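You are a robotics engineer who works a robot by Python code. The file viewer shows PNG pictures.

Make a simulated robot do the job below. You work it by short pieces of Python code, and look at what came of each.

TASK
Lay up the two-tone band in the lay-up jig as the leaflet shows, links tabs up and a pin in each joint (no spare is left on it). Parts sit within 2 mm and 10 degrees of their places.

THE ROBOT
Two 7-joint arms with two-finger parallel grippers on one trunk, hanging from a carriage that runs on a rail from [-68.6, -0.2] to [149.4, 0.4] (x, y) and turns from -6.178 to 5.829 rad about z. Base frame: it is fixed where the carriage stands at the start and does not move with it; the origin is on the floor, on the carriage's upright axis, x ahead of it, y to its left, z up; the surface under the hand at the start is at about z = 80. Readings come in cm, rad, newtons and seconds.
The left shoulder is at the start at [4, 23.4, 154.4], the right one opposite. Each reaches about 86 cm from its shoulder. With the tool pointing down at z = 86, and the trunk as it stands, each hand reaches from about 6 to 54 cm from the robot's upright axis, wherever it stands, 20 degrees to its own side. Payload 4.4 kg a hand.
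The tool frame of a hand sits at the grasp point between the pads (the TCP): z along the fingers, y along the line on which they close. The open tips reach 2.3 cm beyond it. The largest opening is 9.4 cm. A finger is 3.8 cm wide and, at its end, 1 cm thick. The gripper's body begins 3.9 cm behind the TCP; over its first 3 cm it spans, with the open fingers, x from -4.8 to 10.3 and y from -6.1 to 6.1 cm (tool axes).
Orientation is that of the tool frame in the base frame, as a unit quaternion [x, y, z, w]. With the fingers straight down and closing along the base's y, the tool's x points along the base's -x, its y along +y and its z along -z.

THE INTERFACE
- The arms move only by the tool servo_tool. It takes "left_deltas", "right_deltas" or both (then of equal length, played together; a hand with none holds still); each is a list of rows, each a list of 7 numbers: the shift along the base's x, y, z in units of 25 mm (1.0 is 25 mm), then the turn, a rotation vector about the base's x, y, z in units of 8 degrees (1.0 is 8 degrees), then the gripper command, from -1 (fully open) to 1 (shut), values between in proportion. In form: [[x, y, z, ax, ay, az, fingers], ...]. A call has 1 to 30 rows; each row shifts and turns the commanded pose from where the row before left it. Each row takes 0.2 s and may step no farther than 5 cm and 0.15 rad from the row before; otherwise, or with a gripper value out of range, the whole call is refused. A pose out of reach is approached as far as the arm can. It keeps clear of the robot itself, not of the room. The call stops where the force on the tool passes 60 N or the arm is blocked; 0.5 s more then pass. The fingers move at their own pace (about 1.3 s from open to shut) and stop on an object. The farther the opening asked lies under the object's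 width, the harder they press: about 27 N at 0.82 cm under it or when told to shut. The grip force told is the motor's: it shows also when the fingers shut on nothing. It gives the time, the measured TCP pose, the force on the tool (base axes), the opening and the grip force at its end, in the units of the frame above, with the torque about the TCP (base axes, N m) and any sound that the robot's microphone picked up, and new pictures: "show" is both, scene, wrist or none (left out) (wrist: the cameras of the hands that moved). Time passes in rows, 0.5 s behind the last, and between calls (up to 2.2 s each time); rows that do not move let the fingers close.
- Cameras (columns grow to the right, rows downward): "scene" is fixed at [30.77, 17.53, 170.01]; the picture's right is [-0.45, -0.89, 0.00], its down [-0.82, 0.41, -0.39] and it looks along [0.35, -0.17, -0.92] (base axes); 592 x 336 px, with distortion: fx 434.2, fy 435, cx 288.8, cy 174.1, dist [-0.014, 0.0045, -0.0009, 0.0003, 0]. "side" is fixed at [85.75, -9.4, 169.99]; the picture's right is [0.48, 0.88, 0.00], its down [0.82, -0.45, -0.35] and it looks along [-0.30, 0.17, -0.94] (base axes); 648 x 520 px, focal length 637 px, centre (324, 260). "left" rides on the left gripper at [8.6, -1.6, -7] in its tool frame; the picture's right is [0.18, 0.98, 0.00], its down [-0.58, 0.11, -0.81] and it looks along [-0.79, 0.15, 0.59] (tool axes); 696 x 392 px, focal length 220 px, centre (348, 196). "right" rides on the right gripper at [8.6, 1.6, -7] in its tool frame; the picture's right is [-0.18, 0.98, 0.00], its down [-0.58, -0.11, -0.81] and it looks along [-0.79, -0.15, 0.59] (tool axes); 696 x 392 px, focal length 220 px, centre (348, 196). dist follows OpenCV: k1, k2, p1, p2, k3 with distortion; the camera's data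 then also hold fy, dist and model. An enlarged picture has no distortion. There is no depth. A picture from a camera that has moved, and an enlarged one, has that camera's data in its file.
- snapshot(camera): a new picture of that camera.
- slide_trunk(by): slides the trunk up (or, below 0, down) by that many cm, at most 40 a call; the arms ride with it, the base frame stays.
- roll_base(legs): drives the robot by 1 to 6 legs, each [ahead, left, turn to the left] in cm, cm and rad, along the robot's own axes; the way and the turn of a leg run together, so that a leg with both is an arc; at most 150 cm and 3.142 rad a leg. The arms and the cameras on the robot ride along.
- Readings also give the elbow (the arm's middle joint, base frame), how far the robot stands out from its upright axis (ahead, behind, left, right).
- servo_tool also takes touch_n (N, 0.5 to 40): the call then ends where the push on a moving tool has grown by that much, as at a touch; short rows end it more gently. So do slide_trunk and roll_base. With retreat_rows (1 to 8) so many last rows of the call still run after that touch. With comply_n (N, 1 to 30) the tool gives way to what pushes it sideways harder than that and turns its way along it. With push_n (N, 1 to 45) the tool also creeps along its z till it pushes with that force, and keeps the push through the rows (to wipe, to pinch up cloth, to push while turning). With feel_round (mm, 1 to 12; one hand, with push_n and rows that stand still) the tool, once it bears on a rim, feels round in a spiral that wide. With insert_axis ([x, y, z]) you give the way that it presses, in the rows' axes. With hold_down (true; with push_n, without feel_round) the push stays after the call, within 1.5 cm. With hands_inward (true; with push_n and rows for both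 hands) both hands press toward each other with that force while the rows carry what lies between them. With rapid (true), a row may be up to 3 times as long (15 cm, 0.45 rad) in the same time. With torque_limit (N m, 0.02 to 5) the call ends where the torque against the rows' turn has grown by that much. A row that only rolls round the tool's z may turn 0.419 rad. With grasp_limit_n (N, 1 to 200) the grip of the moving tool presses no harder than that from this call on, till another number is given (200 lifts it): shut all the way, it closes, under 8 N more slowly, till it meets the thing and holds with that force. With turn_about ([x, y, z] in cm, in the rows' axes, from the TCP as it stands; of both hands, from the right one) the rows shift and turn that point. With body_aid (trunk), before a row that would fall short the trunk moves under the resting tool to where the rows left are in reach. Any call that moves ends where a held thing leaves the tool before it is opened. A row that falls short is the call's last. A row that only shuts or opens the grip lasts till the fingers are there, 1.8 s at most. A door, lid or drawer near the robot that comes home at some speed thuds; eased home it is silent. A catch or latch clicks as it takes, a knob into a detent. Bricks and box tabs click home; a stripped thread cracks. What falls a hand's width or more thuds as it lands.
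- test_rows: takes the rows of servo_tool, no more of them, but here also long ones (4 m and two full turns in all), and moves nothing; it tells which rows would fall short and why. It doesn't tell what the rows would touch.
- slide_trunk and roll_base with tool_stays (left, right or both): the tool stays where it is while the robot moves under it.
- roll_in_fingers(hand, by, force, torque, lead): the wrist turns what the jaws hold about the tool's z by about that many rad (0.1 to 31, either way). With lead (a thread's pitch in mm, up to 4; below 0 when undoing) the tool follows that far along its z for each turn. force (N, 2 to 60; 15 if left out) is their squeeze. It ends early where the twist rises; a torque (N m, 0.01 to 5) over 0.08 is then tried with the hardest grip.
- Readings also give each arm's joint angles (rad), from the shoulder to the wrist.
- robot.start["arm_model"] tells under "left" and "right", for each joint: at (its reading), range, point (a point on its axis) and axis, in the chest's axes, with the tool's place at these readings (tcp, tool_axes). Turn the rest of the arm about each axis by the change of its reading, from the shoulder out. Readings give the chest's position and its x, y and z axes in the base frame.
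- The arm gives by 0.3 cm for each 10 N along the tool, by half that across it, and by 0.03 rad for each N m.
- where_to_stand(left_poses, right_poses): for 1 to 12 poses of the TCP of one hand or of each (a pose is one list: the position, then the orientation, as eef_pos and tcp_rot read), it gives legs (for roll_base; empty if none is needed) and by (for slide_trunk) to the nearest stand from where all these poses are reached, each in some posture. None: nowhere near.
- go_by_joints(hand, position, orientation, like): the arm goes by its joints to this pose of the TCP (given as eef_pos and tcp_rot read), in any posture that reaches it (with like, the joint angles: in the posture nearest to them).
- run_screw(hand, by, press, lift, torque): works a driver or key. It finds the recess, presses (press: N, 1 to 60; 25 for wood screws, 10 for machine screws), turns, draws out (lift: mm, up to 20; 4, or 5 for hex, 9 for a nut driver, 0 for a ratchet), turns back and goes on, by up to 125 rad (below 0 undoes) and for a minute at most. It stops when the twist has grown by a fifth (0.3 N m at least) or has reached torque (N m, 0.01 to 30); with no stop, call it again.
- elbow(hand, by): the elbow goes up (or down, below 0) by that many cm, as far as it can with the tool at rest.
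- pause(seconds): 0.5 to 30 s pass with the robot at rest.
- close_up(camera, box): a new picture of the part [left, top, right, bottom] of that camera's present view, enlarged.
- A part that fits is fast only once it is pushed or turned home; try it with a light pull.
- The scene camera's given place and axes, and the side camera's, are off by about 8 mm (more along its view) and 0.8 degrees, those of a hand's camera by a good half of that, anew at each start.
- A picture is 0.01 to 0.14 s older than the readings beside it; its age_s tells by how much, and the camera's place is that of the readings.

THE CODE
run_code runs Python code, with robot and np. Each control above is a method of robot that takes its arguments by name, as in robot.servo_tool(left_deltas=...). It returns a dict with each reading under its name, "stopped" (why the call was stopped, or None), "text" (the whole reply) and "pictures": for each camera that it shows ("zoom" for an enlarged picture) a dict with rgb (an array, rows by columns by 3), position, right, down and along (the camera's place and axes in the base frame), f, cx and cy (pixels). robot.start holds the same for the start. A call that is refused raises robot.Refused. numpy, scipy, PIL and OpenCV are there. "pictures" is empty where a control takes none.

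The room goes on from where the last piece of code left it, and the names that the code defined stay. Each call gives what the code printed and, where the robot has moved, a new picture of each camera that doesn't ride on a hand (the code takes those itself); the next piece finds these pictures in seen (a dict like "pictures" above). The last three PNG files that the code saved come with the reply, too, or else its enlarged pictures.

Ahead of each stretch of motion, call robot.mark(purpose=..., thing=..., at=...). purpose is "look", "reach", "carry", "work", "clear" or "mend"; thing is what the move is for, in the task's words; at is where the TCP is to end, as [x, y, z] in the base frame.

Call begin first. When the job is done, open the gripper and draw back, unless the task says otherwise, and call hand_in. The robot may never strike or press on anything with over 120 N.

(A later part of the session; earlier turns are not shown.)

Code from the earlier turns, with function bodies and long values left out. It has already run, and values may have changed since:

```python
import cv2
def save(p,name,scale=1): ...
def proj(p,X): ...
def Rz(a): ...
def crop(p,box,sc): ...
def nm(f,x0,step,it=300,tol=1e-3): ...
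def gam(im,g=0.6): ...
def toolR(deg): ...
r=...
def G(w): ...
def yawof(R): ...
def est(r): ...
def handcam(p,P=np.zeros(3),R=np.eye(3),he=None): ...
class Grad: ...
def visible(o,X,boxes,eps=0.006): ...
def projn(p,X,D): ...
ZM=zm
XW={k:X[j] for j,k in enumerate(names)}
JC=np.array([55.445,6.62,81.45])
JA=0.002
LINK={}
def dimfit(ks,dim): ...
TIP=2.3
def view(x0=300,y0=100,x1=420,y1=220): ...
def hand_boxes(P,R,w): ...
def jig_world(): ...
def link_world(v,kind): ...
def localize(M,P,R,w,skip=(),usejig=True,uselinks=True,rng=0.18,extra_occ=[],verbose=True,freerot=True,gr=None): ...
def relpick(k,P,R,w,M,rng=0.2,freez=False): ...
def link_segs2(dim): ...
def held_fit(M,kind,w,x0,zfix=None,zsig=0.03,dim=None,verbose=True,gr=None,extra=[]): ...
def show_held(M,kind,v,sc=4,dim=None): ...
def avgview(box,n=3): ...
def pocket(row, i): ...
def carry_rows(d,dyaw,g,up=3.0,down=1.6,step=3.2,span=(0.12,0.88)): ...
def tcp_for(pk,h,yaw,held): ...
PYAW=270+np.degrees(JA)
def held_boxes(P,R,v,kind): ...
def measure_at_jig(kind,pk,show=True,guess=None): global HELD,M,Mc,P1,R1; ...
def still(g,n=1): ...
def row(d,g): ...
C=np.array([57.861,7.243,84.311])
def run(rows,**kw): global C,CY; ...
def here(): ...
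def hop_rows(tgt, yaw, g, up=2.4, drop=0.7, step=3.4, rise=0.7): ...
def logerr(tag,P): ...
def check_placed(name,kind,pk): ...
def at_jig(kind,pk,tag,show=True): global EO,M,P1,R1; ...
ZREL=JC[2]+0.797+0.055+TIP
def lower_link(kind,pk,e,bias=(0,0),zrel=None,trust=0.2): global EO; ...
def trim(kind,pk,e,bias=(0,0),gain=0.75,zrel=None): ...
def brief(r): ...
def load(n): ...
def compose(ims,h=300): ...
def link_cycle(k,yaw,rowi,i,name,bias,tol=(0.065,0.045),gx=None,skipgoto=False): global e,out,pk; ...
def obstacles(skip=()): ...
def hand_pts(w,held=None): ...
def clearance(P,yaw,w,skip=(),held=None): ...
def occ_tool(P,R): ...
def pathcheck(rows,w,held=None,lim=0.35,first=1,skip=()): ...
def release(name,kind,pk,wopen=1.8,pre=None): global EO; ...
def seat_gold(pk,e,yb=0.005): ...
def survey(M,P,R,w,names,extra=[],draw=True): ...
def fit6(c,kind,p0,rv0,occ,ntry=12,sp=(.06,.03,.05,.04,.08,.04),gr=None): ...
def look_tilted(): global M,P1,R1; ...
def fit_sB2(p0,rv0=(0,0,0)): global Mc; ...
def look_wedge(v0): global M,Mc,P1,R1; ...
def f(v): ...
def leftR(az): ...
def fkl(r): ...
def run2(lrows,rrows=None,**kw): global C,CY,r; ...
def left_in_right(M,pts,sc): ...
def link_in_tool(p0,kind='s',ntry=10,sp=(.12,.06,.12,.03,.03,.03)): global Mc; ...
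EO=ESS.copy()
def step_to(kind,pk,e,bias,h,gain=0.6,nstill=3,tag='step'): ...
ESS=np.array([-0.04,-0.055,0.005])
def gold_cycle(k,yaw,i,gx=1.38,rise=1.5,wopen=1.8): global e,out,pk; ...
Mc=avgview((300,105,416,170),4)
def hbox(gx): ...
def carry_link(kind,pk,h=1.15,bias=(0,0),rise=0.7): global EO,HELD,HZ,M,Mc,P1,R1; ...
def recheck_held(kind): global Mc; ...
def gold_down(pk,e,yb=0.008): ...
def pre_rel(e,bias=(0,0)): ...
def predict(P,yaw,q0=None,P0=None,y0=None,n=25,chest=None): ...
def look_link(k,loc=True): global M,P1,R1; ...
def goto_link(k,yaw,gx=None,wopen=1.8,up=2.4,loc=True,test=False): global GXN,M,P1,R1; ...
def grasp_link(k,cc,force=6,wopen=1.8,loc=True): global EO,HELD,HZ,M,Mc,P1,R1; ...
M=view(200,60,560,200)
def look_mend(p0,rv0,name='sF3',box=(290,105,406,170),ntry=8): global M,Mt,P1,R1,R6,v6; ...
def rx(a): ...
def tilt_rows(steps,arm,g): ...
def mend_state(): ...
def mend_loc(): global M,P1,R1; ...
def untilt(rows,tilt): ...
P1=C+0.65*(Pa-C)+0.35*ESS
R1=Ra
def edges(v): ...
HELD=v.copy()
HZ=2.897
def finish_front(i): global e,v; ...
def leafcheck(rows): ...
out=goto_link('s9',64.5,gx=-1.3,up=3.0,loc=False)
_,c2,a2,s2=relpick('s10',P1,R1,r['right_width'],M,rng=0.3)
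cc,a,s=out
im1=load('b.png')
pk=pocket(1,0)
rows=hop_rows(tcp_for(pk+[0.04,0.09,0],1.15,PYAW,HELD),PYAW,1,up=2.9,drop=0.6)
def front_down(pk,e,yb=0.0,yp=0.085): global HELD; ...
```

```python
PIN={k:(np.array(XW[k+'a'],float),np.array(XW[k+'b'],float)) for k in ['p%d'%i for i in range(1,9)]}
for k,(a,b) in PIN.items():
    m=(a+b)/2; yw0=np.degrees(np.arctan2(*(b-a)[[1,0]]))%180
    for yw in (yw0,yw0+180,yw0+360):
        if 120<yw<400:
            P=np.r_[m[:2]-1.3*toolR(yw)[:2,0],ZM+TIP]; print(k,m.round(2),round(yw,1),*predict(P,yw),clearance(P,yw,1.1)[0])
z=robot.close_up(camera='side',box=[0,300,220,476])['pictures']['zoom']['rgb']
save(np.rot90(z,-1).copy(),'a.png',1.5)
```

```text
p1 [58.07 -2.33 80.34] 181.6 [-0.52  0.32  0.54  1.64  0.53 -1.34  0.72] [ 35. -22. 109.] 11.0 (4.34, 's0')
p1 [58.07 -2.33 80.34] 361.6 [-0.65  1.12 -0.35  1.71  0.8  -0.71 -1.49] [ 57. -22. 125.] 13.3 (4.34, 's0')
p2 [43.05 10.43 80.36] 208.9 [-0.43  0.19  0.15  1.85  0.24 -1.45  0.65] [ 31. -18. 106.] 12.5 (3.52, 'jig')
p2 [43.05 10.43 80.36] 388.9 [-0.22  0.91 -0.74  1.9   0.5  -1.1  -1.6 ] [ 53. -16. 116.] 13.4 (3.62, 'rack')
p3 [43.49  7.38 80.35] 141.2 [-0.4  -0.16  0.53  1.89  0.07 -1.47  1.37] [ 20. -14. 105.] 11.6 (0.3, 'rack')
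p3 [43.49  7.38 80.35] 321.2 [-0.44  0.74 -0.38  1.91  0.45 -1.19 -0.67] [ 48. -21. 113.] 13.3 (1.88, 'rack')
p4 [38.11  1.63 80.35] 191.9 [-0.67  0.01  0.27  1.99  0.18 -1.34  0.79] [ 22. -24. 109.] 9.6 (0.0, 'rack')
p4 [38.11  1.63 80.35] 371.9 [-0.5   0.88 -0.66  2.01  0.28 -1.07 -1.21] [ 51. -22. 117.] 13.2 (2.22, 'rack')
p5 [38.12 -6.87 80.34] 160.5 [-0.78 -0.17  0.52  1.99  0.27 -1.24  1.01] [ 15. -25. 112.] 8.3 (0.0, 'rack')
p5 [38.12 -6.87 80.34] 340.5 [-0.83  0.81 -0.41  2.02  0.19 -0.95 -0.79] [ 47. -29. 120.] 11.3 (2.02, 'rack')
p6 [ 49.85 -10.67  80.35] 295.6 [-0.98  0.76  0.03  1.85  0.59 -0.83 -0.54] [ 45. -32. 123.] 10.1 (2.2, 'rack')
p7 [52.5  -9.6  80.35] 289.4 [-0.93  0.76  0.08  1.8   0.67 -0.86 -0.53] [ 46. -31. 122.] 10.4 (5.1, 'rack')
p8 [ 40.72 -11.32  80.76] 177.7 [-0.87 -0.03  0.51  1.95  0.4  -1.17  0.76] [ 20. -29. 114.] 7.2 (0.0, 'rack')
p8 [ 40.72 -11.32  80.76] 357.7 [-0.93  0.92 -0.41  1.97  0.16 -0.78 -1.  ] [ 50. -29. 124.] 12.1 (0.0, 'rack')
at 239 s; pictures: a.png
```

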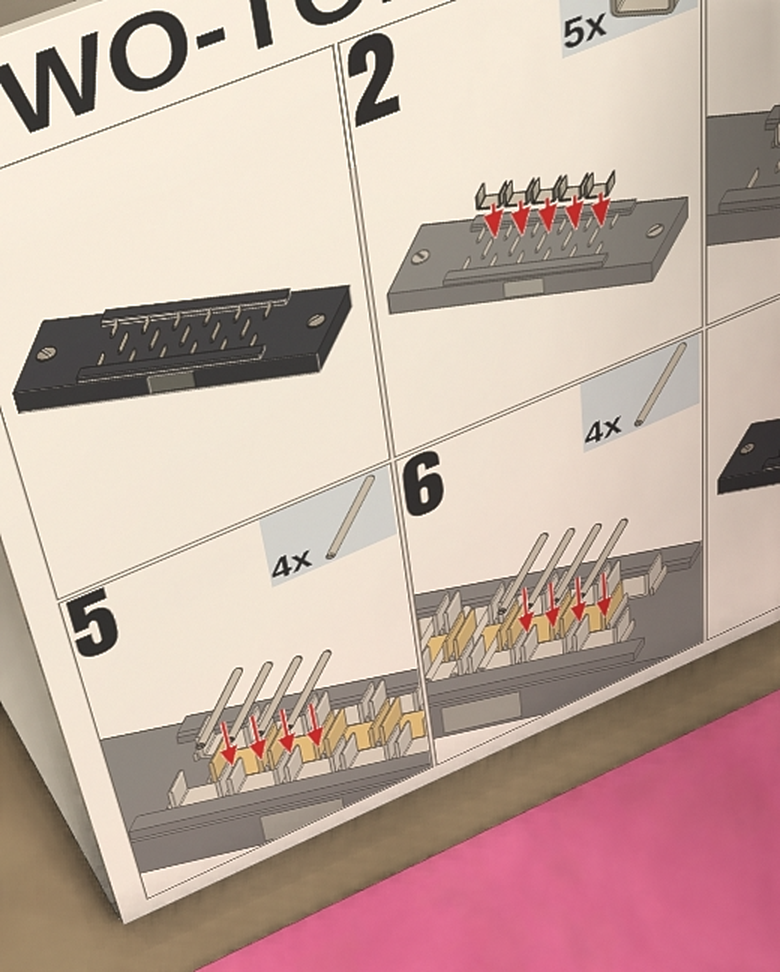

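```python
LP,RP=2.25,0.09
def pin_pts(cp,m,d,Lp=None,rp=None,n=60,ends=(-1,1),span=(-1,1)):
    Lp=Lp or LP; rp=rp or RP; v=m-cp; v=v/np.linalg.norm(v); nn=np.cross(d,v); nn/=np.linalg.norm(nn); u=np.cross(nn,d)   # u: across the pin, away from the camera
    s=np.linspace(span[0],span[1],n)*(Lp/2-0.03); X=[m+s[:,None]*d+sg*rp*nn for sg in(-1,1)]; D=[np.tile(d,(n,1))]*2; Wt=[np.ones(n)]*2
    for en in ends:
        sg=-np.sign(en*(d@v)) if abs(d@v)>1e-3 else 1   # the half of the end's rim that is the outline
        th=np.linspace(-1.1,1.1,9); q=np.cos(th)[:,None]*u*sg+np.sin(th)[:,None]*nn
        X.append(m+en*Lp/2*d+rp*0.9*q); D.append(-np.sin(th)[:,None]*u*sg+np.cos(th)[:,None]*nn); Wt.append(np.full(9,3.0))
    return np.vstack(X),np.vstack(D),np.concatenate(Wt)
def dirof(a,el=0): return np.array([np.cos(a)*np.cos(el),np.sin(a)*np.cos(el),np.sin(el)])
def find_pin(c,M,m0,a0,occ,rng=0.35,free=False):
    g2=Grad(M,2.2,0.015); gr=Grad(M,1.0,0.015); cp=c['position']
    def f(v,g,Lp=None,rp=None):
        X,D,Wt=pin_pts(cp,np.array([v[0],v[1],m0[2]]),dirof(v[2]),Lp,rp,n=30); uv,n,_=projn(c,X,D); return -g.score(uv,n)@Wt/Wt.sum()
    d=dirof(a0); nn=np.array([-d[1],d[0],0])
    cand=[(np.r_[(m0+d*s+nn*t)[:2],a0+da]) for s in np.arange(-rng,rng+.01,0.07) for t in np.arange(-rng,rng+.01,0.025) for da in(-.08,-.04,0,.04,.08)]
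    sc=[f(v,g2) for v in cand]; outs=[nm(lambda v:f(v,gr),nm(lambda v:f(v,g2),cand[i],[.02,.02,.01],100)[0],[.01,.01,.005],150) for i in np.argsort(sc)[:6]]
    v,s=min(outs,key=lambda o:o[1])
    if free: vv,s2=nm(lambda q:f(q,gr,q[3],q[4]),np.r_[v,LP,RP],[.01,.01,.005,.03,.005],400); print('free',vv,s2)
    return np.array([v[0],v[1],m0[2]]),v[2],-s
def show_pin(c,M,m,d,sc=2,half=(200,170),**kw):
    X,_,_=pin_pts(c['position'],m,d,n=25,**kw); uv=proj(c,X); u0=uv.mean(0); im,off=crop(M,[u0[0]-half[0],u0[1]-half[1],u0[0]+half[0],u0[1]+half[1]],sc); im=gam(im,0.75)
    for u in (uv-off)*sc: cv2.circle(im,(int(u[0]),int(u[1])),1,(0,255,0),-1)
    return im
def look_pin(k,loc=True,free=False):
    global P1,R1,M
    P,R=est(r); w=r['right_width']; Pg=0.7*here()+0.3*P; M=view(60,10,696,250)
    if loc: P1,R1,Xp=localize(M,Pg,R,w,rng=0.18); logerr('pre',P1)
    else: P1,R1=Pg,R
    a,b=PIN[k]; c=handcam(M,P1,R1); m0=np.r_[(a+b)[:2]/2,ZM+RP]
    m,an,s=find_pin(c,M,m0,np.radians(yawof(R1)),hand_boxes(P1,R1,w),free=free)
    print('pin',m,'map',m0[:2],'yaw %.1f'%np.degrees(an),'tool %.1f'%yawof(R1),'score %.2f'%s,'in tool',(m-P1)@R1,'reading',P)
    im=cv2.resize(gam(M['rgb'],0.8),None,fx=0.28,fy=0.28,interpolation=cv2.INTER_AREA); t=show_pin(c,M,m,dirof(an),sc=im.shape[0]/340)
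    save(np.hstack([im,t[:im.shape[0]]]) if t.shape[0]>=im.shape[0] else np.hstack([im[:t.shape[0]],t]),'a.png'); return m,an,s
GXP=1.3; WP=1.2
def goto_pin(k,yaw,up=2.4,loc=True,free=False,test=False,h=0.9):
    a,b=PIN[k]; tgt=np.r_[(a+b)[:2]/2-GXP*toolR(yaw)[:2,0],ZM+h+TIP]
    rows=hop_rows(tgt,yaw,G(WP),up=up); pathcheck(rows,WP); print('leaflet',leafcheck(rows)); assert leafcheck(rows)>1.0
    if test: print(robot.test_rows(right_deltas=rows[:30])['text']); return
    robot.mark(purpose='reach',thing='pin',at=[float(tgt[0]),float(tgt[1]),ZM+TIP])
    run(rows); return look_pin(k,loc,free)
out=goto_pin('p1',181.6,free=True)
```

```text
path rows 15 least clearance (0.75, 'gP0', np.float64(1.0))
leaflet 12.149115582350113
t 242.0  w 1.23 F [-0.2  0.3 -0.2] elb [ 35. -23. 109.] leaf 11 q7 0.738
loc n 3087 shift [-0.051  0.044  0.036] rot(deg) [ 0.051 -0.007 -0.022] score 0.67
err vs command pre [-0.099  0.042  0.058]
free [58.033 -2.349  3.173  2.238  0.084] -0.8729816671676063
pin [58.034 -2.347 80.351] map [58.067 -2.329] yaw 181.6 tool 181.4 score 0.86 in tool [ 1.265 -0.124  3.168] reading [59.34  -2.115 83.518]
at 242 s; pictures: scene, side, a.png
```

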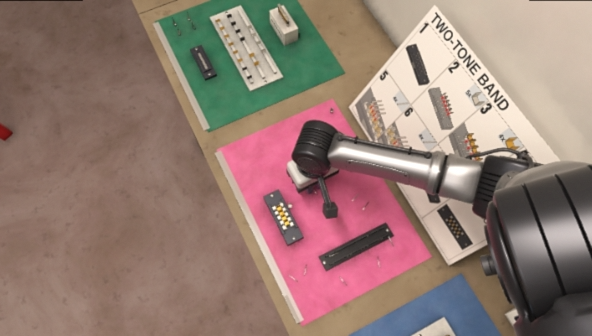

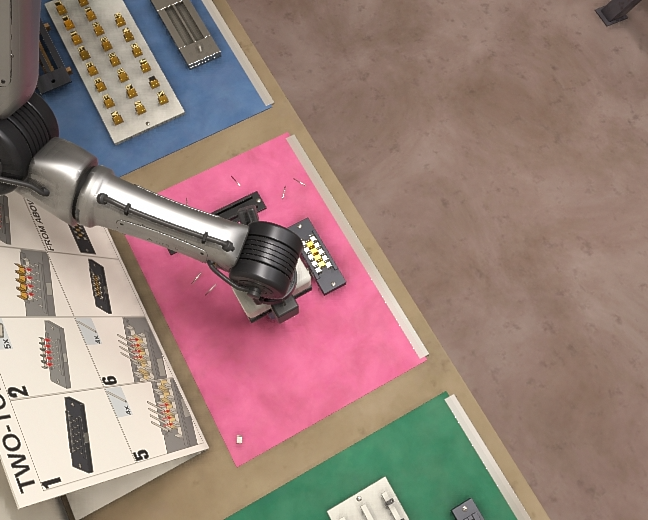

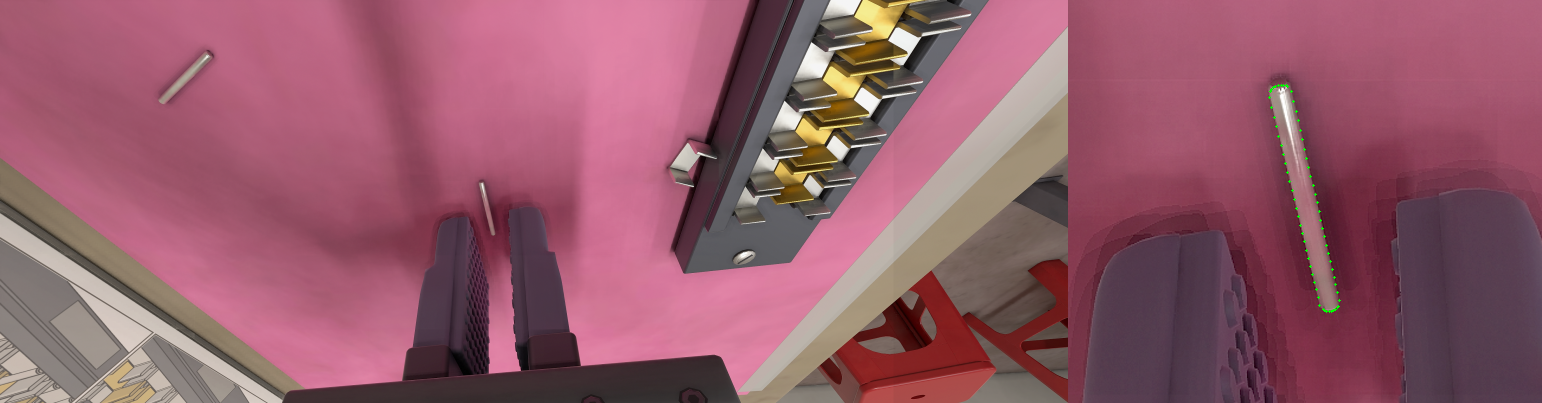

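```python
m,an,s=out; Mp=avgview((295,105,411,170),4); c=handcam(Mp,P1,R1); d=dirof(an)
ims=[]
for en in (1,-1):
    u0=proj(c,m+en*d*LP/2)[0]; im,off=crop(Mp,[u0[0]-35,u0[1]-35,u0[0]+35,u0[1]+35],9); im=gam(im,0.7)
    th=np.linspace(0,6.28,24); X=m+en*d*LP/2+0.085*(np.cos(th)[:,None]*np.array([0,0,1])+np.sin(th)[:,None]*np.array([-d[1],d[0],0]))
    im2=im.copy()
    for u in (proj(c,X)-off)*9: cv2.circle(im2,(int(u[0]),int(u[1])),2,(0,255,0),-1)
    ims.append(np.vstack([im,im2]))
save(np.hstack(ims),'a.png',0.8)
```

```text
at 242 s; pictures: a.png
```

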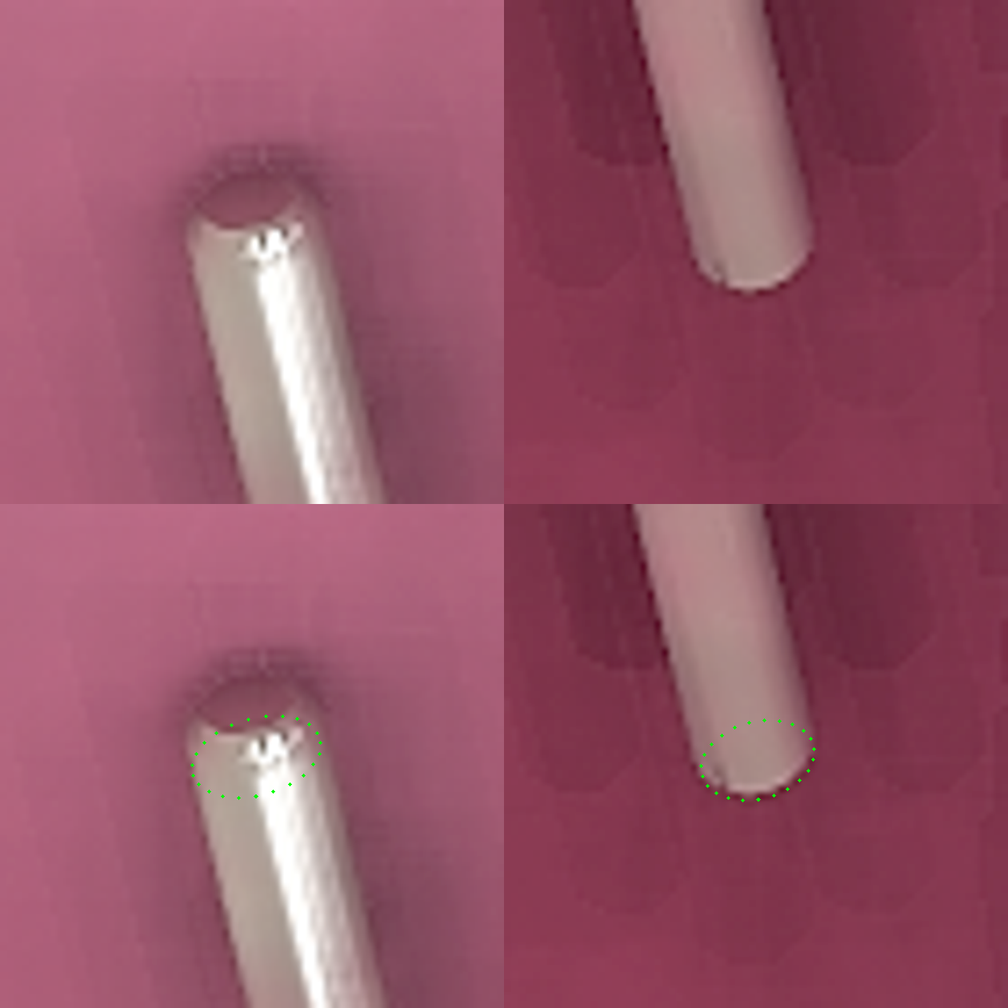

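```python
CH=0.023
def pin_pts(cp,m,d,Lp=None,rp=None,n=60,ends=(-1,1),span=(-1,1)):
    Lp=Lp or LP; rp=rp or RP; v=m-cp; v=v/np.linalg.norm(v); nn=np.cross(d,v); nn/=np.linalg.norm(nn); u=np.cross(nn,d)
    if u@v<0: u=-u
    s=np.linspace(span[0],span[1],n)*(Lp/2-0.04); X=[m+s[:,None]*d+sg*rp*nn for sg in(-1,1)]; D=[np.tile(d,(n,1))]*2; Wt=[np.ones(n)]*2
    for en in ends:
        near=en*(d@v)<0; th=np.linspace(-1.1,1.1,9); co,si=np.cos(th)[:,None],np.sin(th)[:,None]
        if near:
            X.append(m+en*Lp/2*d+(rp-CH)*(-co*u+si*nn)); D.append(si*u+co*nn); Wt.append(np.full(9,3.0))
            X.append(m+en*Lp/2*d+(rp-CH)*(co*u+si*nn)); D.append(-si*u+co*nn); Wt.append(np.full(9,1.0))
        else:
            X.append(m+en*(Lp/2-CH)*d+rp*(-co*u+si*nn)); D.append(si*u+co*nn); Wt.append(np.full(9,3.0))
    return np.vstack(X),np.vstack(D),np.concatenate(Wt)
LP,RP=2.35,0.085
c=handcam(Mp,P1,R1)
m,an,s=find_pin(c,Mp,np.r_[m[:2]+0.04*d[:2],ZM+RP],an,None,rng=0.07,free=True); print(m,np.degrees(an),s)
save(show_pin(c,Mp,m,dirof(an),sc=4,half=(80,120)),'a.png')
```

```text
free [58.    -2.349  3.17   2.338  0.085] -0.8471802427428259
[58.003 -2.349 80.346] 181.59715991900237 0.8448830135038046
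at 242 s; pictures: a.png
```

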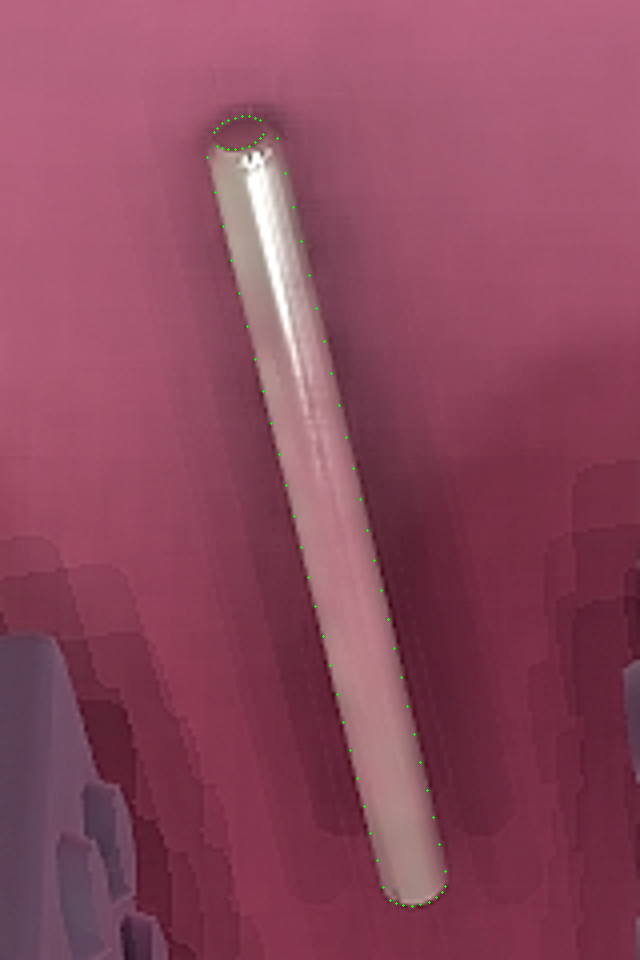

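```python
LP=2.34; GXP=1.25
def held_pin(z,x0=None,n=3,draw=True):
    global Mc
    Mc=avgview((300,95,416,160),n); c=handcam(Mc); gr=Grad(Mc,0.9,0.012); g2=Grad(Mc,1.8,0.012); x0=GXP if x0 is None else x0; d=np.array([1.,0,0])
    def f(v,g):
        s0=min(0.9,(1.92-v[0])/(LP/2-0.04)); X,D,Wt=pin_pts(c['position'],np.array([v[0],v[1],z]),d,n=14,ends=(1,),span=(s0,1)); uv,n_,_=projn(c,X,D); return -g.score(uv,n_)@Wt/Wt.sum()
    cand=[np.array([x,y]) for x in x0+np.arange(-0.3,0.31,0.015) for y in np.arange(-0.06,0.061,0.012)]; sc=[f(v,gr) for v in cand]
    v,s=min([nm(lambda v:f(v,gr),cand[i],[.01,.008],80) for i in np.argsort(sc)[:5]],key=lambda o:o[1]); h=np.array([v[0],v[1],z]); print('held pin',h,'score %.2f'%-s)
    if draw: save(show_pin(c,Mc,h,d,sc=3,half=(90,70),ends=(1,),span=((1.92-v[0])/(LP/2-0.04),1)),'b.png')
    return h,-s
def grasp_pin(k,m,an,loc=True,force=8):
    global P1,R1,EO,M,HP
    dyaw=(np.degrees(an)-yawof(R1)+90)%180-90; dyaw=dyaw if abs(dyaw)>0.7 else 0.0; yaw=yawof(R1)+dyaw; assert abs(dyaw)<8
    tgt=np.r_[m[:2]-GXP*toolR(yaw)[:2,0],ZM+TIP-0.01]
    EO=0.5*(P1-C)+0.5*ESS if loc else P1-C; d=tgt-here(); g=G(WP)
    rows=[row([d[0],d[1],d[2]*0.45],g),row([0,0,d[2]*0.35],g),row([0,0,d[2]*0.14],g),row([0,0,d[2]*0.06],g)]; rows[0][5]=dyaw/8
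    run(rows+still(g,1)+still(1,1),grasp_limit_n=force)
    P,R=est(r); w=r['right_width']
    if loc: M=view(60,10,696,250); P1,R1,Xp=localize(M,here(),R,w,rng=0.09); logerr('grasp',P1)
    else: P1,R1=0.7*here()+0.3*P,R
    EO=ESS.copy(); z=P1[2]-(ZM+RP)+(R1@[GXP,0,0])[2]; print('pin z in tool',z,'width',w,'grip',r['right_grasp_force'])
    HP,s=held_pin(float(np.clip(z,2.19,2.29)))
    return s
s=grasp_pin('p1',m,an); save(gam(Mc['rgb'],0.7),'a.png',1.5)
```

```text
t 243.9  w 0.06 F [-0.2  0.1  0.1] elb [ 36. -22. 109.] leaf 11 q7 0.728
loc n 3161 shift [ 0.057  0.022 -0.014] rot(deg) [ 0.025  0.025 -0.027] score 0.64
err vs command grasp [-0.013  0.016  0.017]
pin z in tool 2.193730114351535 width 0.06 grip 26.8
held pin [1.297 0.007 2.194] score 0.83
at 244 s; pictures: scene, side, b.png, a.png
```

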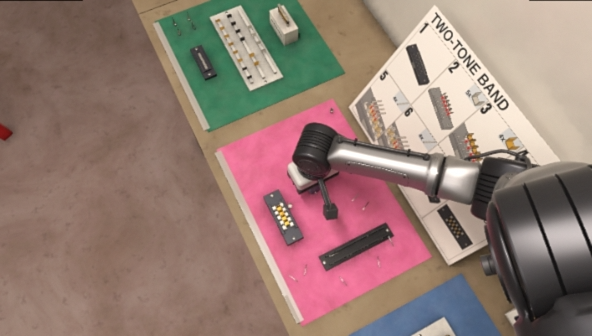

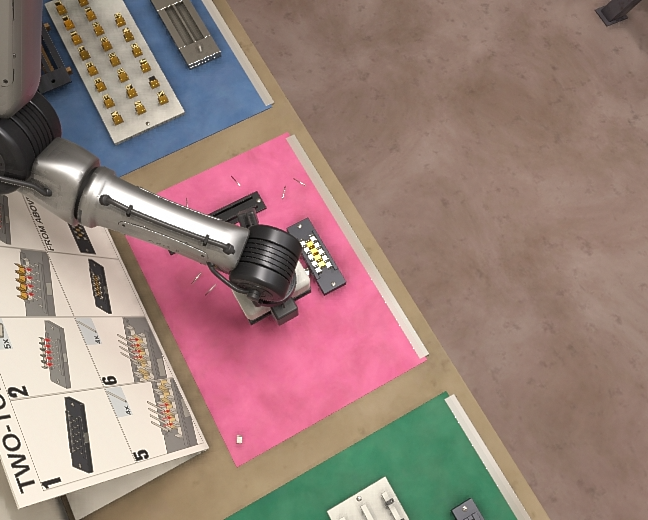

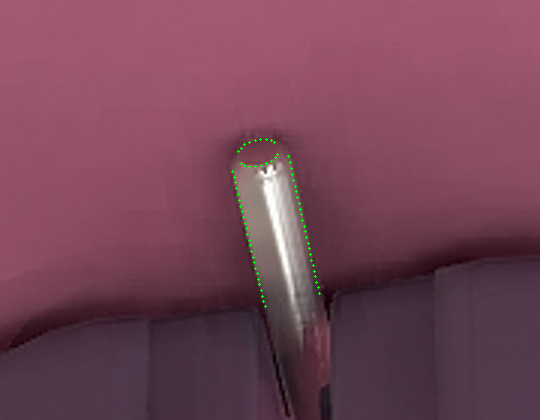

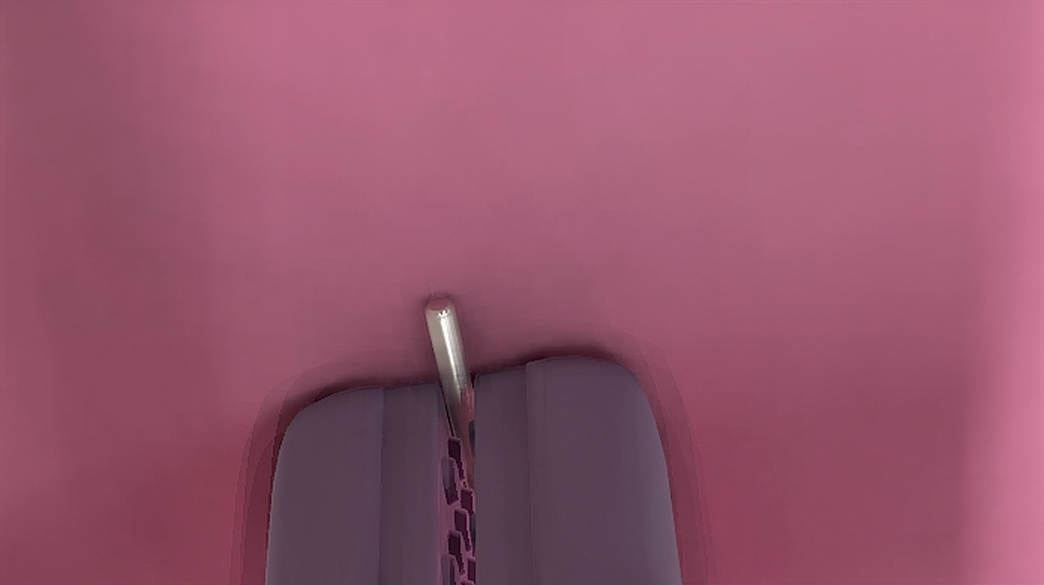

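```python
def slot(j):
    nom=JC+Rz(JA)@[-2.1+0.6*j,0,0]; gi,si=j//2,(j+1)//2
    dg=LINK['gP%d'%gi][0]-pocket(0,gi)[0]; ds=[LINK['sB%d'%si][0]-pocket(-1,si)[0],LINK['sF%d'%si][0]-pocket(1,si)[0]]
    return nom+[0.5*dg+0.25*sum(ds),0,0]
def pin_at_jig(j,tag,rng=0.09):
    global P1,R1,EO,M
    P,R=est(r); w=r['right_width']
    M=view(200,60,560,200); P1,R1,Xp=localize(M,here(),R,w,uselinks=True,rng=rng); logerr(tag,P1); EO=P1-C
    e=P1+R1@HP-slot(j); print(tag,'tcp',P1,'yaw %.2f'%(yawof(R1)-270-np.degrees(JA)),'tilt',np.degrees(R1[:2,2]).round(2),'pin rel slot',e)
    save(gam(M['rgb'],0.7)[150:650,550:1250],'a.png',1); return e
def carry_pin(j,rise=1.3,up=3.2):
    global HP
    tgt=slot(j)-toolR(PYAW)@HP; tgt[2]=84.95; tgt[0]+=0.04; tgt[1]-=0.02
    rows=hop_rows(tgt,PYAW,1,up=up,drop=0.6,rise=rise); pathcheck(rows,0.2,lim=0.3); assert leafcheck(rows)>1.0
    robot.mark(purpose='carry',thing='pin',at=[float(tgt[0]),float(tgt[1]),84.6])
    run(rows); old=HP.copy(); HP,s=held_pin(HP[2],HP[0]); print('pin moved in the fingers by',HP-old)
    return pin_at_jig(j,'hover',0.15),s
e,s=carry_pin(7); compose([load('b.png'),load('a.png')],450)
```

```text
path rows 15 least clearance (0.4, 'gP2', np.float64(15.0))
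t 247.2  w 0.06 F [ 0.3 -0.2 -0.5] elb [ 48. -20. 114.] leaf 15 q7 -0.262
held pin [1.382 0.012 2.194] score 0.81
pin moved in the fingers by [0.085 0.005 0.   ]
loc n 4992 shift [0.008 0.053 0.05 ] rot(deg) [ 0.034  0.009 -0.009] score 0.69
err vs command hover [-0.032 -0.002  0.055]
hover tcp [57.585  7.954 85.   ] yaw -0.29 tilt [-0.09 -0.21] pin rel slot [ 0.033 -0.06   1.361]
at 247 s; pictures: scene, side, c.png
```

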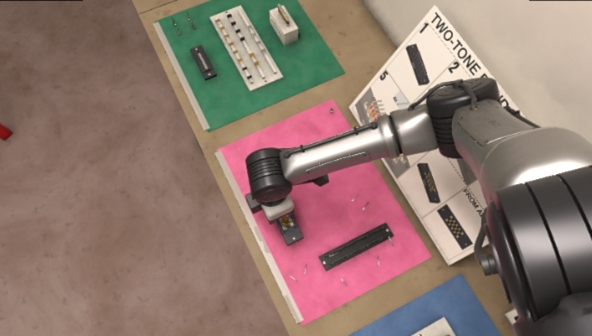

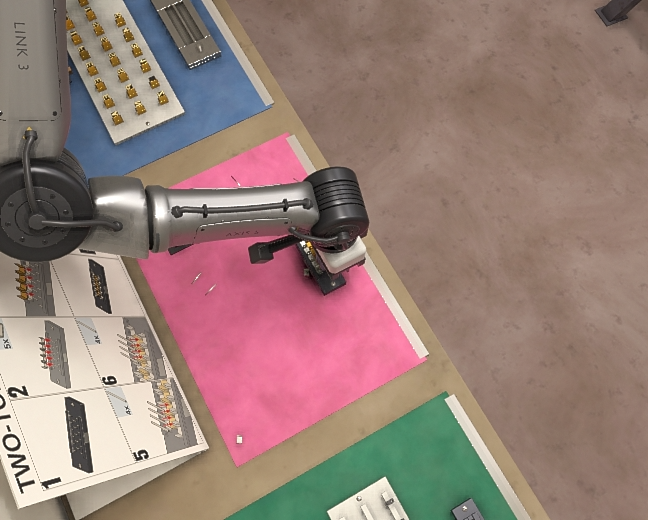

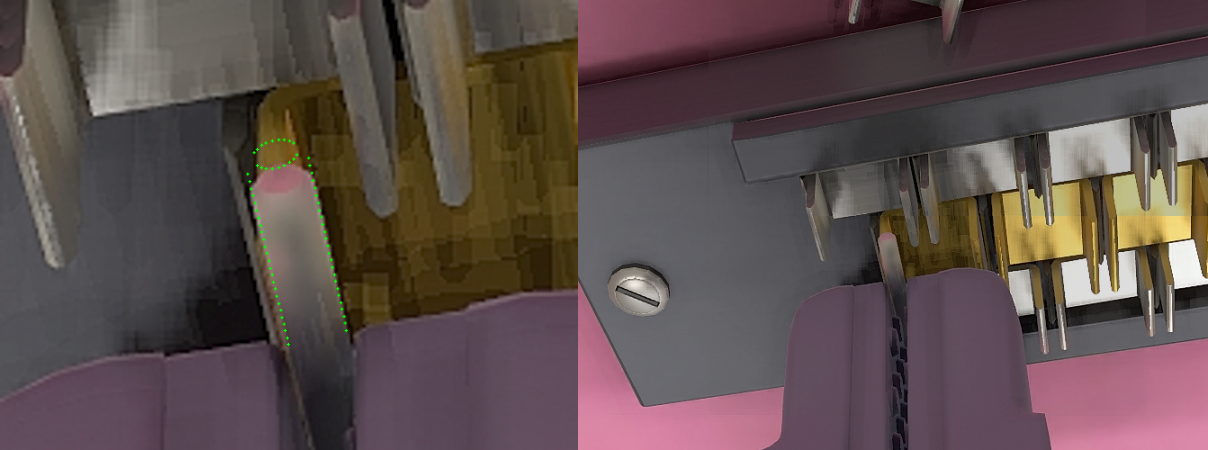

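```python
def held_pin(z,x0=None,n=3,draw=True,rng=0.3):
    global Mc
    Mc=avgview((300,95,416,160),n); c=handcam(Mc); gr=Grad(Mc,0.9,0.012); x0=GXP if x0 is None else x0; d=np.array([1.,0,0])
    def f(v,g):
        s0=min(0.9,(1.92-v[0])/(LP/2-0.04)); X,D,Wt=pin_pts(c['position'],np.array([v[0],v[1],z]),d,n=14,ends=(1,),span=(s0,1)); Wt=np.where(np.arange(len(Wt))>=28,np.r_[np.ones(28),np.full(9,3.),np.full(9,2.)],1); uv,n_,_=projn(c,X,D); return -g.score(uv,n_)@Wt/Wt.sum()
    cand=[np.array([x,y]) for x in x0+np.arange(-rng,rng+.001,0.015) for y in np.arange(-0.06,0.061,0.012)]; sc=[f(v,gr) for v in cand]
    v,s=min([nm(lambda v:f(v,gr),cand[i],[.008,.008],80) for i in np.argsort(sc)[:5]],key=lambda o:o[1]); h=np.array([v[0],v[1],z]); print('held pin',h,'score %.2f'%-s)
    if draw: save(show_pin(c,Mc,h,d,sc=3,half=(90,70),ends=(1,),span=((1.92-v[0])/(LP/2-0.04),1)),'b.png')
    return h,-s
def carry_pin(j,rise=1.3,up=3.2):
    global HP
    tgt=slot(j)-toolR(PYAW)@HP; tgt[2]=84.9; tgt[0]+=0.03; tgt[1]-=0.03
    rows=hop_rows(tgt,PYAW,1,up=up,drop=0.6,rise=rise); pathcheck(rows,0.2,lim=0.3); assert leafcheck(rows)>1.0
    robot.mark(purpose='carry',thing='pin',at=[float(tgt[0]),float(tgt[1]),84.6])
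    run(rows); old=HP.copy(); HP,s=held_pin(HP[2],HP[0],rng=0.03); print('pin moved in the fingers by',HP-old)
    return pin_at_jig(j,'hover',0.15),s
ZPIN=84.60
def pin_step(j,e,gain=0.6,nstill=2,tag='low'):
    d=np.array([-e[0]*gain,-e[1]*gain,ZPIN-P1[2]]); fr=[0.6,0.4] if abs(d[2])>0.15 else [1]
    run([row([d[0]*(i==0),d[1]*(i==0),d[2]*f],1) for i,f in enumerate(fr)]+still(1,nstill))
    F=np.array(r['right_mean force']); e=pin_at_jig(j,tag); assert np.linalg.norm(F)<1.7,'contact'; return e
HP,s=held_pin(2.194,1.297,rng=0.03); im1=load('b.png'); e=P1+R1@HP-slot(7); print(e)
e=pin_step(7,e); compose([im1,load('a.png')],500)
```

```text
held pin [1.298 0.009 2.194] score 0.80
[0.036 0.024 1.361]
t 248.1  w 0.06 F [ 0.7 -0.3 -0.2] elb [ 48. -21. 113.] leaf 15 q7 -0.265
loc n 4879 shift [ 0.     0.02  -0.028] rot(deg) [ 0.012  0.031 -0.029] score 0.68
err vs command low [-0.031  0.017  0.027]
low tcp [57.564  7.959 84.572] yaw -0.31 tilt [-0.11 -0.07] pin rel slot [0.013 0.035 0.93 ]
at 248 s; pictures: scene, side, c.png
```

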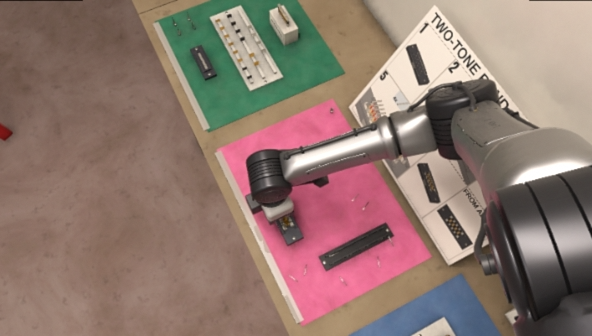

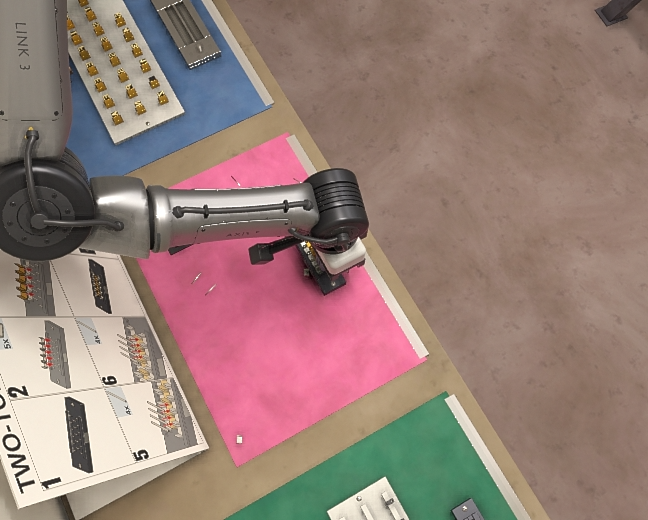

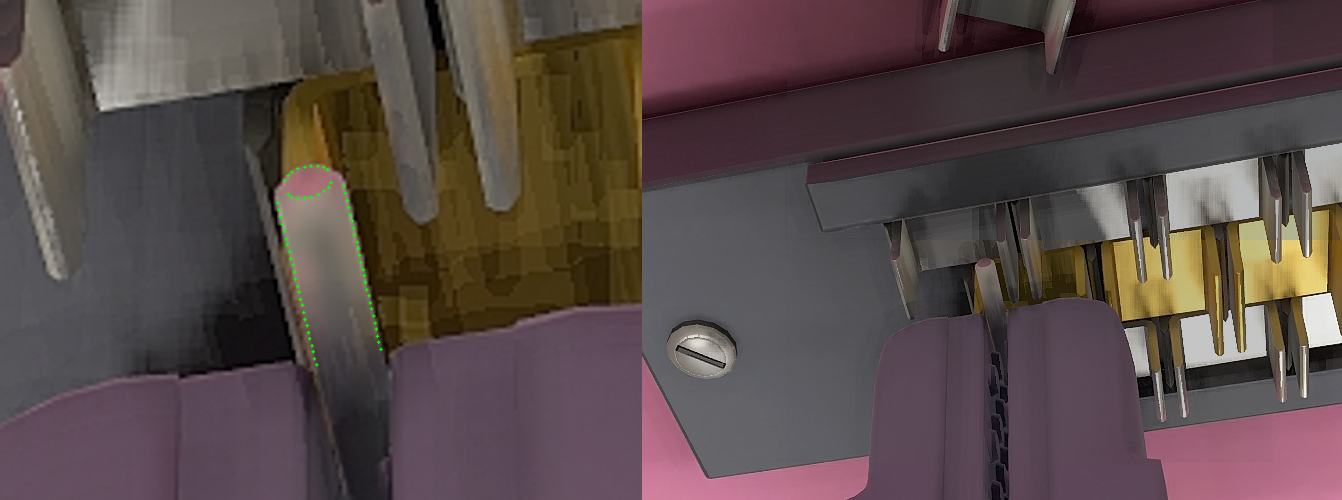

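```python
PINS={}
def all_occ(P,R,w): return hand_boxes(P,R,w)+jig_world()[1]+[b for k,v in LINK.items() for b in link_world(v,k[0])[1]]
def fit_slot_pin(j,c,gr,occ):
    m0=slot(j)+[0,0,0.078+RP]; d0=dirof(np.pi/2+JA); cp=c['position']
    X,D,Wt=pin_pts(cp,m0,d0,n=50); vis=visible(cp,X,occ,0.01)
    def f(v):
        X,D,Wt=pin_pts(cp,m0+[v[0],v[1],0],dirof(np.pi/2+JA+v[2]),n=50); uv,n,_=projn(c,X[vis],D[vis]); return -gr.score(uv,n)@Wt[vis]/Wt[vis].sum()
    if vis.sum()<10: return m0,d0,0,vis
    cand=[np.array([x,y,0]) for x in np.arange(-0.06,0.061,0.015) for y in np.arange(-0.06,0.061,0.02)]; sc=[f(v) for v in cand]
    v,s=min([nm(f,cand[i],[.008,.015,.006],120) for i in np.argsort(sc)[:3]],key=lambda o:o[1])
    print('slot',j,'offset mm',(v[:2]*10).round(2),'yaw %.1f'%np.degrees(v[2]),'score %.2f'%-s,'visible',vis.sum(),'end pts',vis[100:].sum())
    return m0+[v[0],v[1],0],dirof(np.pi/2+JA+v[2]),-s,vis
def check_pin(j):
    global P1,R1,M,Mc
    w=r['right_width']; P,R=est(r); M=view(200,60,560,200); P1,R1,Xp=localize(M,here(),R,w,rng=0.09)
    Mc=avgview((300,88,416,153),3); c=handcam(Mc,P1,R1); m,d,s,vis=fit_slot_pin(j,c,Grad(Mc,0.9,0.012),all_occ(P1,R1,w))
    X,_,_=pin_pts(c['position'],m,d,n=50); u0=proj(c,m)[0]; im,off=crop(Mc,[u0[0]-130,u0[1]-130,u0[0]+130,u0[1]+130],2.5); im=gam(im,0.65); im2=im.copy()
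    for u in (proj(c,X[vis])-off)*2.5: cv2.circle(im2,(int(u[0]),int(u[1])),1,(0,255,0),-1)
    save(np.hstack([im,im2]),'b.png'); PINS[j]=(m,d,s); return s
def release_pin(j,e):
    global EO
    robot.mark(purpose='clear',thing='pin',at=[float(x) for x in here()+[0,0,0.7]])
    dz=float(np.clip(ZPIN-0.03-(C[2]+ESS[2]),0,0.05))
    run([row([np.clip(-e[0]*0.4,-.02,.02),np.clip(-e[1]*0.4,-.02,.02),dz],1)]+still(G(WP),1)); s=check_pin(j); EO=ESS.copy(); return s
release_pin(7,e); PIN.pop('p1')
```

```text
t 248.8  w 1.13 F [-0.2 -0.5  0.4] elb [ 48. -21. 113.] leaf 15 q7 -0.265
loc n 4878 shift [-0.003  0.014 -0.031] rot(deg) [ 0.008  0.027 -0.019] score 0.69
slot 7 offset mm [0.14 0.58] yaw -0.2 score 0.88 visible 102 end pts 23
at 249 s; pictures: scene, side, b.png
```

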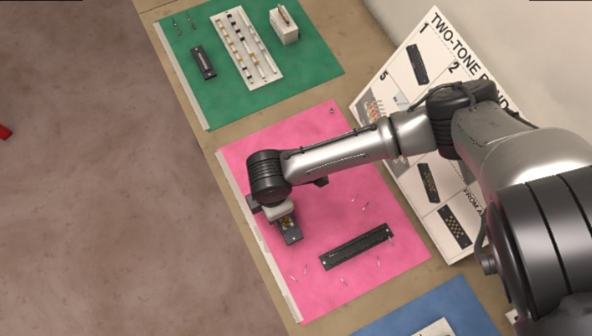

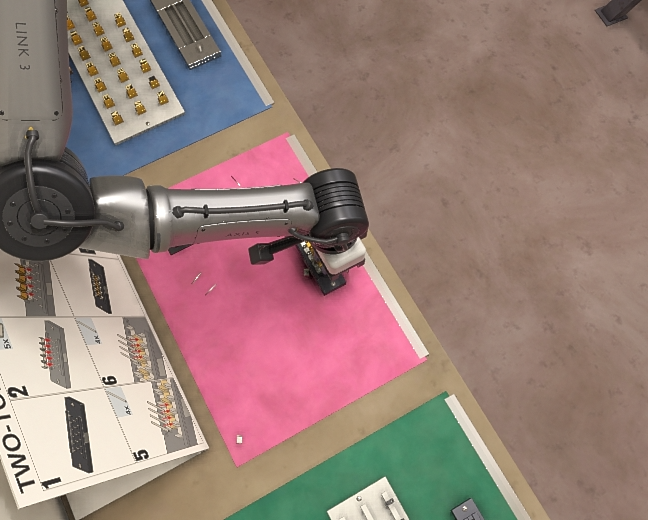

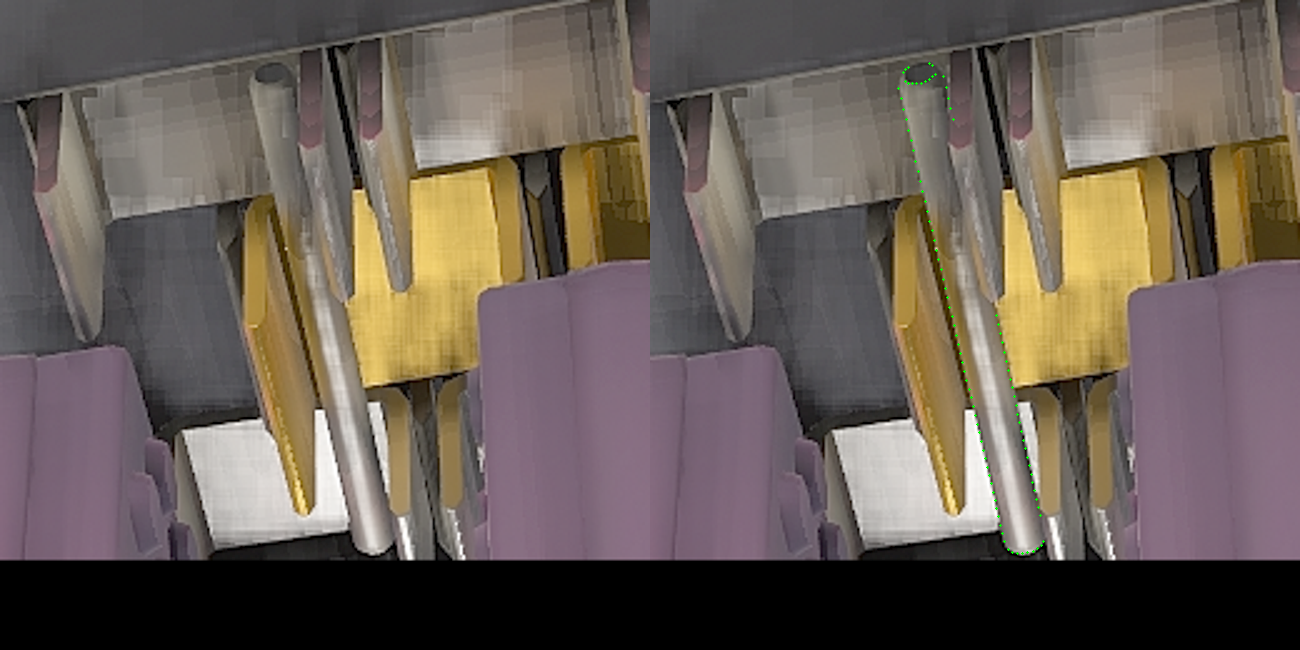

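```python
def check_pin(j):
    global P1,R1,M,Mc
    w=r['right_width']; P,R=est(r); M=view(200,60,560,200); P1,R1,Xp=localize(M,here(),R,w,rng=0.09)
    Mc=avgview((300,97,416,162),3); c=handcam(Mc,P1,R1); m,d,s,vis=fit_slot_pin(j,c,Grad(Mc,0.9,0.012),all_occ(P1,R1,w))
    X,_,_=pin_pts(c['position'],m,d,n=50); u0=proj(c,m)[0]; im,off=crop(Mc,[u0[0]-130,u0[1]-130,u0[0]+130,u0[1]+130],2); im=gam(im,0.65); im2=im.copy()
    for u in (proj(c,X[vis])-off)*2: cv2.circle(im2,(int(u[0]),int(u[1])),1,(0,255,0),-1)
    save(np.hstack([im,im2]),'b.png'); PINS[j]=(m,d,s); return s
out=goto_pin('p7',289.4)
```

```text
path rows 11 least clearance (0.72, 'gP2', np.float64(1.0))
leaflet 2.83191465766029
t 251.3  w 1.13 F [-0.1  0.5 -0.9] elb [ 45. -31. 122.] leaf 10 q7 -0.553
Traceback (most recent call last):
  File "code144", line 8, in <module>
    out=goto_pin('p7',289.4)
  File "code137", line 41, in goto_pin
    run(rows); return look_pin(k,loc,free)
                      ~~~~~~~~^^^^^^^^^^^^
  File "code137", line 28, in look_pin
    if loc: P1,R1,Xp=localize(M,Pg,R,w,rng=0.18); logerr('pre',P1)
                     ~~~~~~~~^^^^^^^^^^^^^^^^^^^
  File "code32", line 43, in localize
    uv,n,ln=projn(c,X,D); Wt=Wt*np.clip(ln/np.percentile(ln,80),0.1,1); Wt/=Wt.sum()
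                                           ~~~~~~~~~~~~~^^^^^^^
IndexError: index -1 is out of bounds for axis 0 with size 0
at 251 s; pictures: scene, side, 2730_zoom.png, 2731_zoom.png, 2732_zoom.png
```

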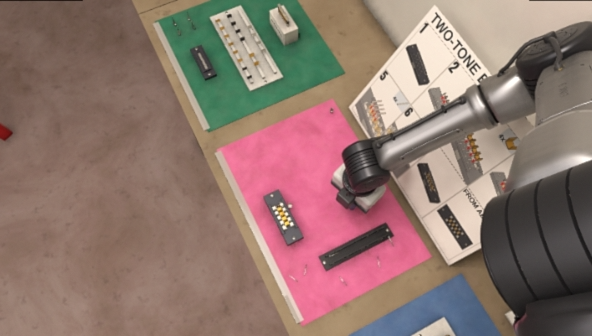

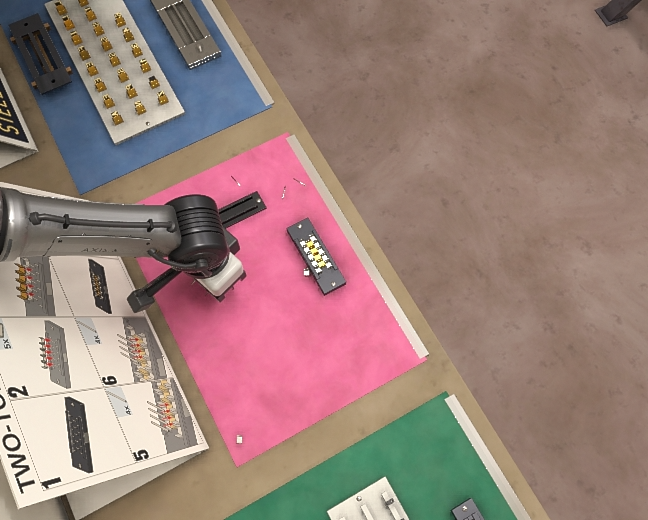

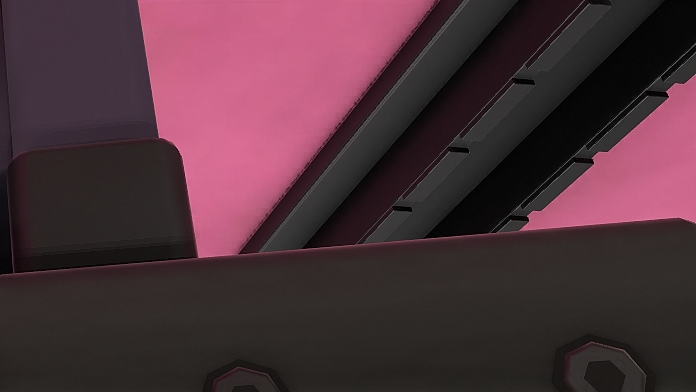

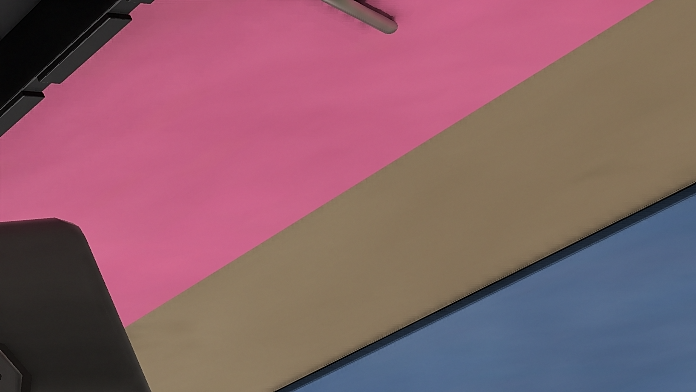

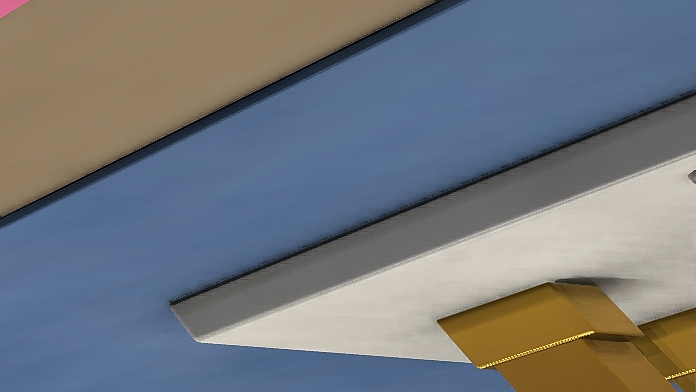

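```python
def look_pin(k,loc=False,free=False):
    global P1,R1,M,Mp
    P,R=est(r); w=r['right_width']; Pg=0.7*here()+0.3*P; M=view(60,10,696,250); P1,R1=Pg,R
    if loc: P1,R1,Xp=localize(M,Pg,R,w,rng=0.18); logerr('pre',P1)
    a,b=PIN[k]; Mp=avgview((295,105,411,170),3); c=handcam(Mp,P1,R1); m0=np.r_[(a+b)[:2]/2,ZM+RP]
    m,an,s=find_pin(c,Mp,m0,np.radians(yawof(R1)),None); gr=Grad(Mp,0.9,0.012); cp=c['position']; ray_=(m-cp)/(m-cp)[2]
    def f(v):
        X,D,Wt=pin_pts(cp,m+[v[0],v[1],0]+ray_*v[3],dirof(an+v[2]),n=30); uv,n,_=projn(c,X,D); return -gr.score(uv,n)@Wt/Wt.sum()
    v,s2=min([nm(f,[0,0,0,z0],[.008,.008,.004,.05],250) for z0 in(-0.15,0,0.15)],key=lambda o:o[1])
    print('pin',m,'map',m0[:2],'yaw %.1f'%np.degrees(an),'tool %.1f'%yawof(R1),'score %.2f'%s,'in tool',(m-P1)@R1,'\n reading-cmd',P-here(),'size says pin higher by %.3f (%.2f)'%(v[3],-s2))
    im=cv2.resize(gam(M['rgb'],0.8),None,fx=0.28,fy=0.28,interpolation=cv2.INTER_AREA); t=show_pin(c,Mp,m,dirof(an),sc=im.shape[0]/260,half=(130,130))
    h=min(im.shape[0],t.shape[0]); save(np.hstack([im[:h],t[:h]]),'a.png'); return m,an,s
out=look_pin('p7')
```

```text
pin [52.441 -9.719 80.346] map [52.504 -9.6  ] yaw 289.7 tool 289.3 score 0.84 in tool [1.381 0.067 3.105] 
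 reading-cmd [-0.133  0.091 -0.032] size says pin higher by -0.079 (0.88)
at 251 s; pictures: a.png
```

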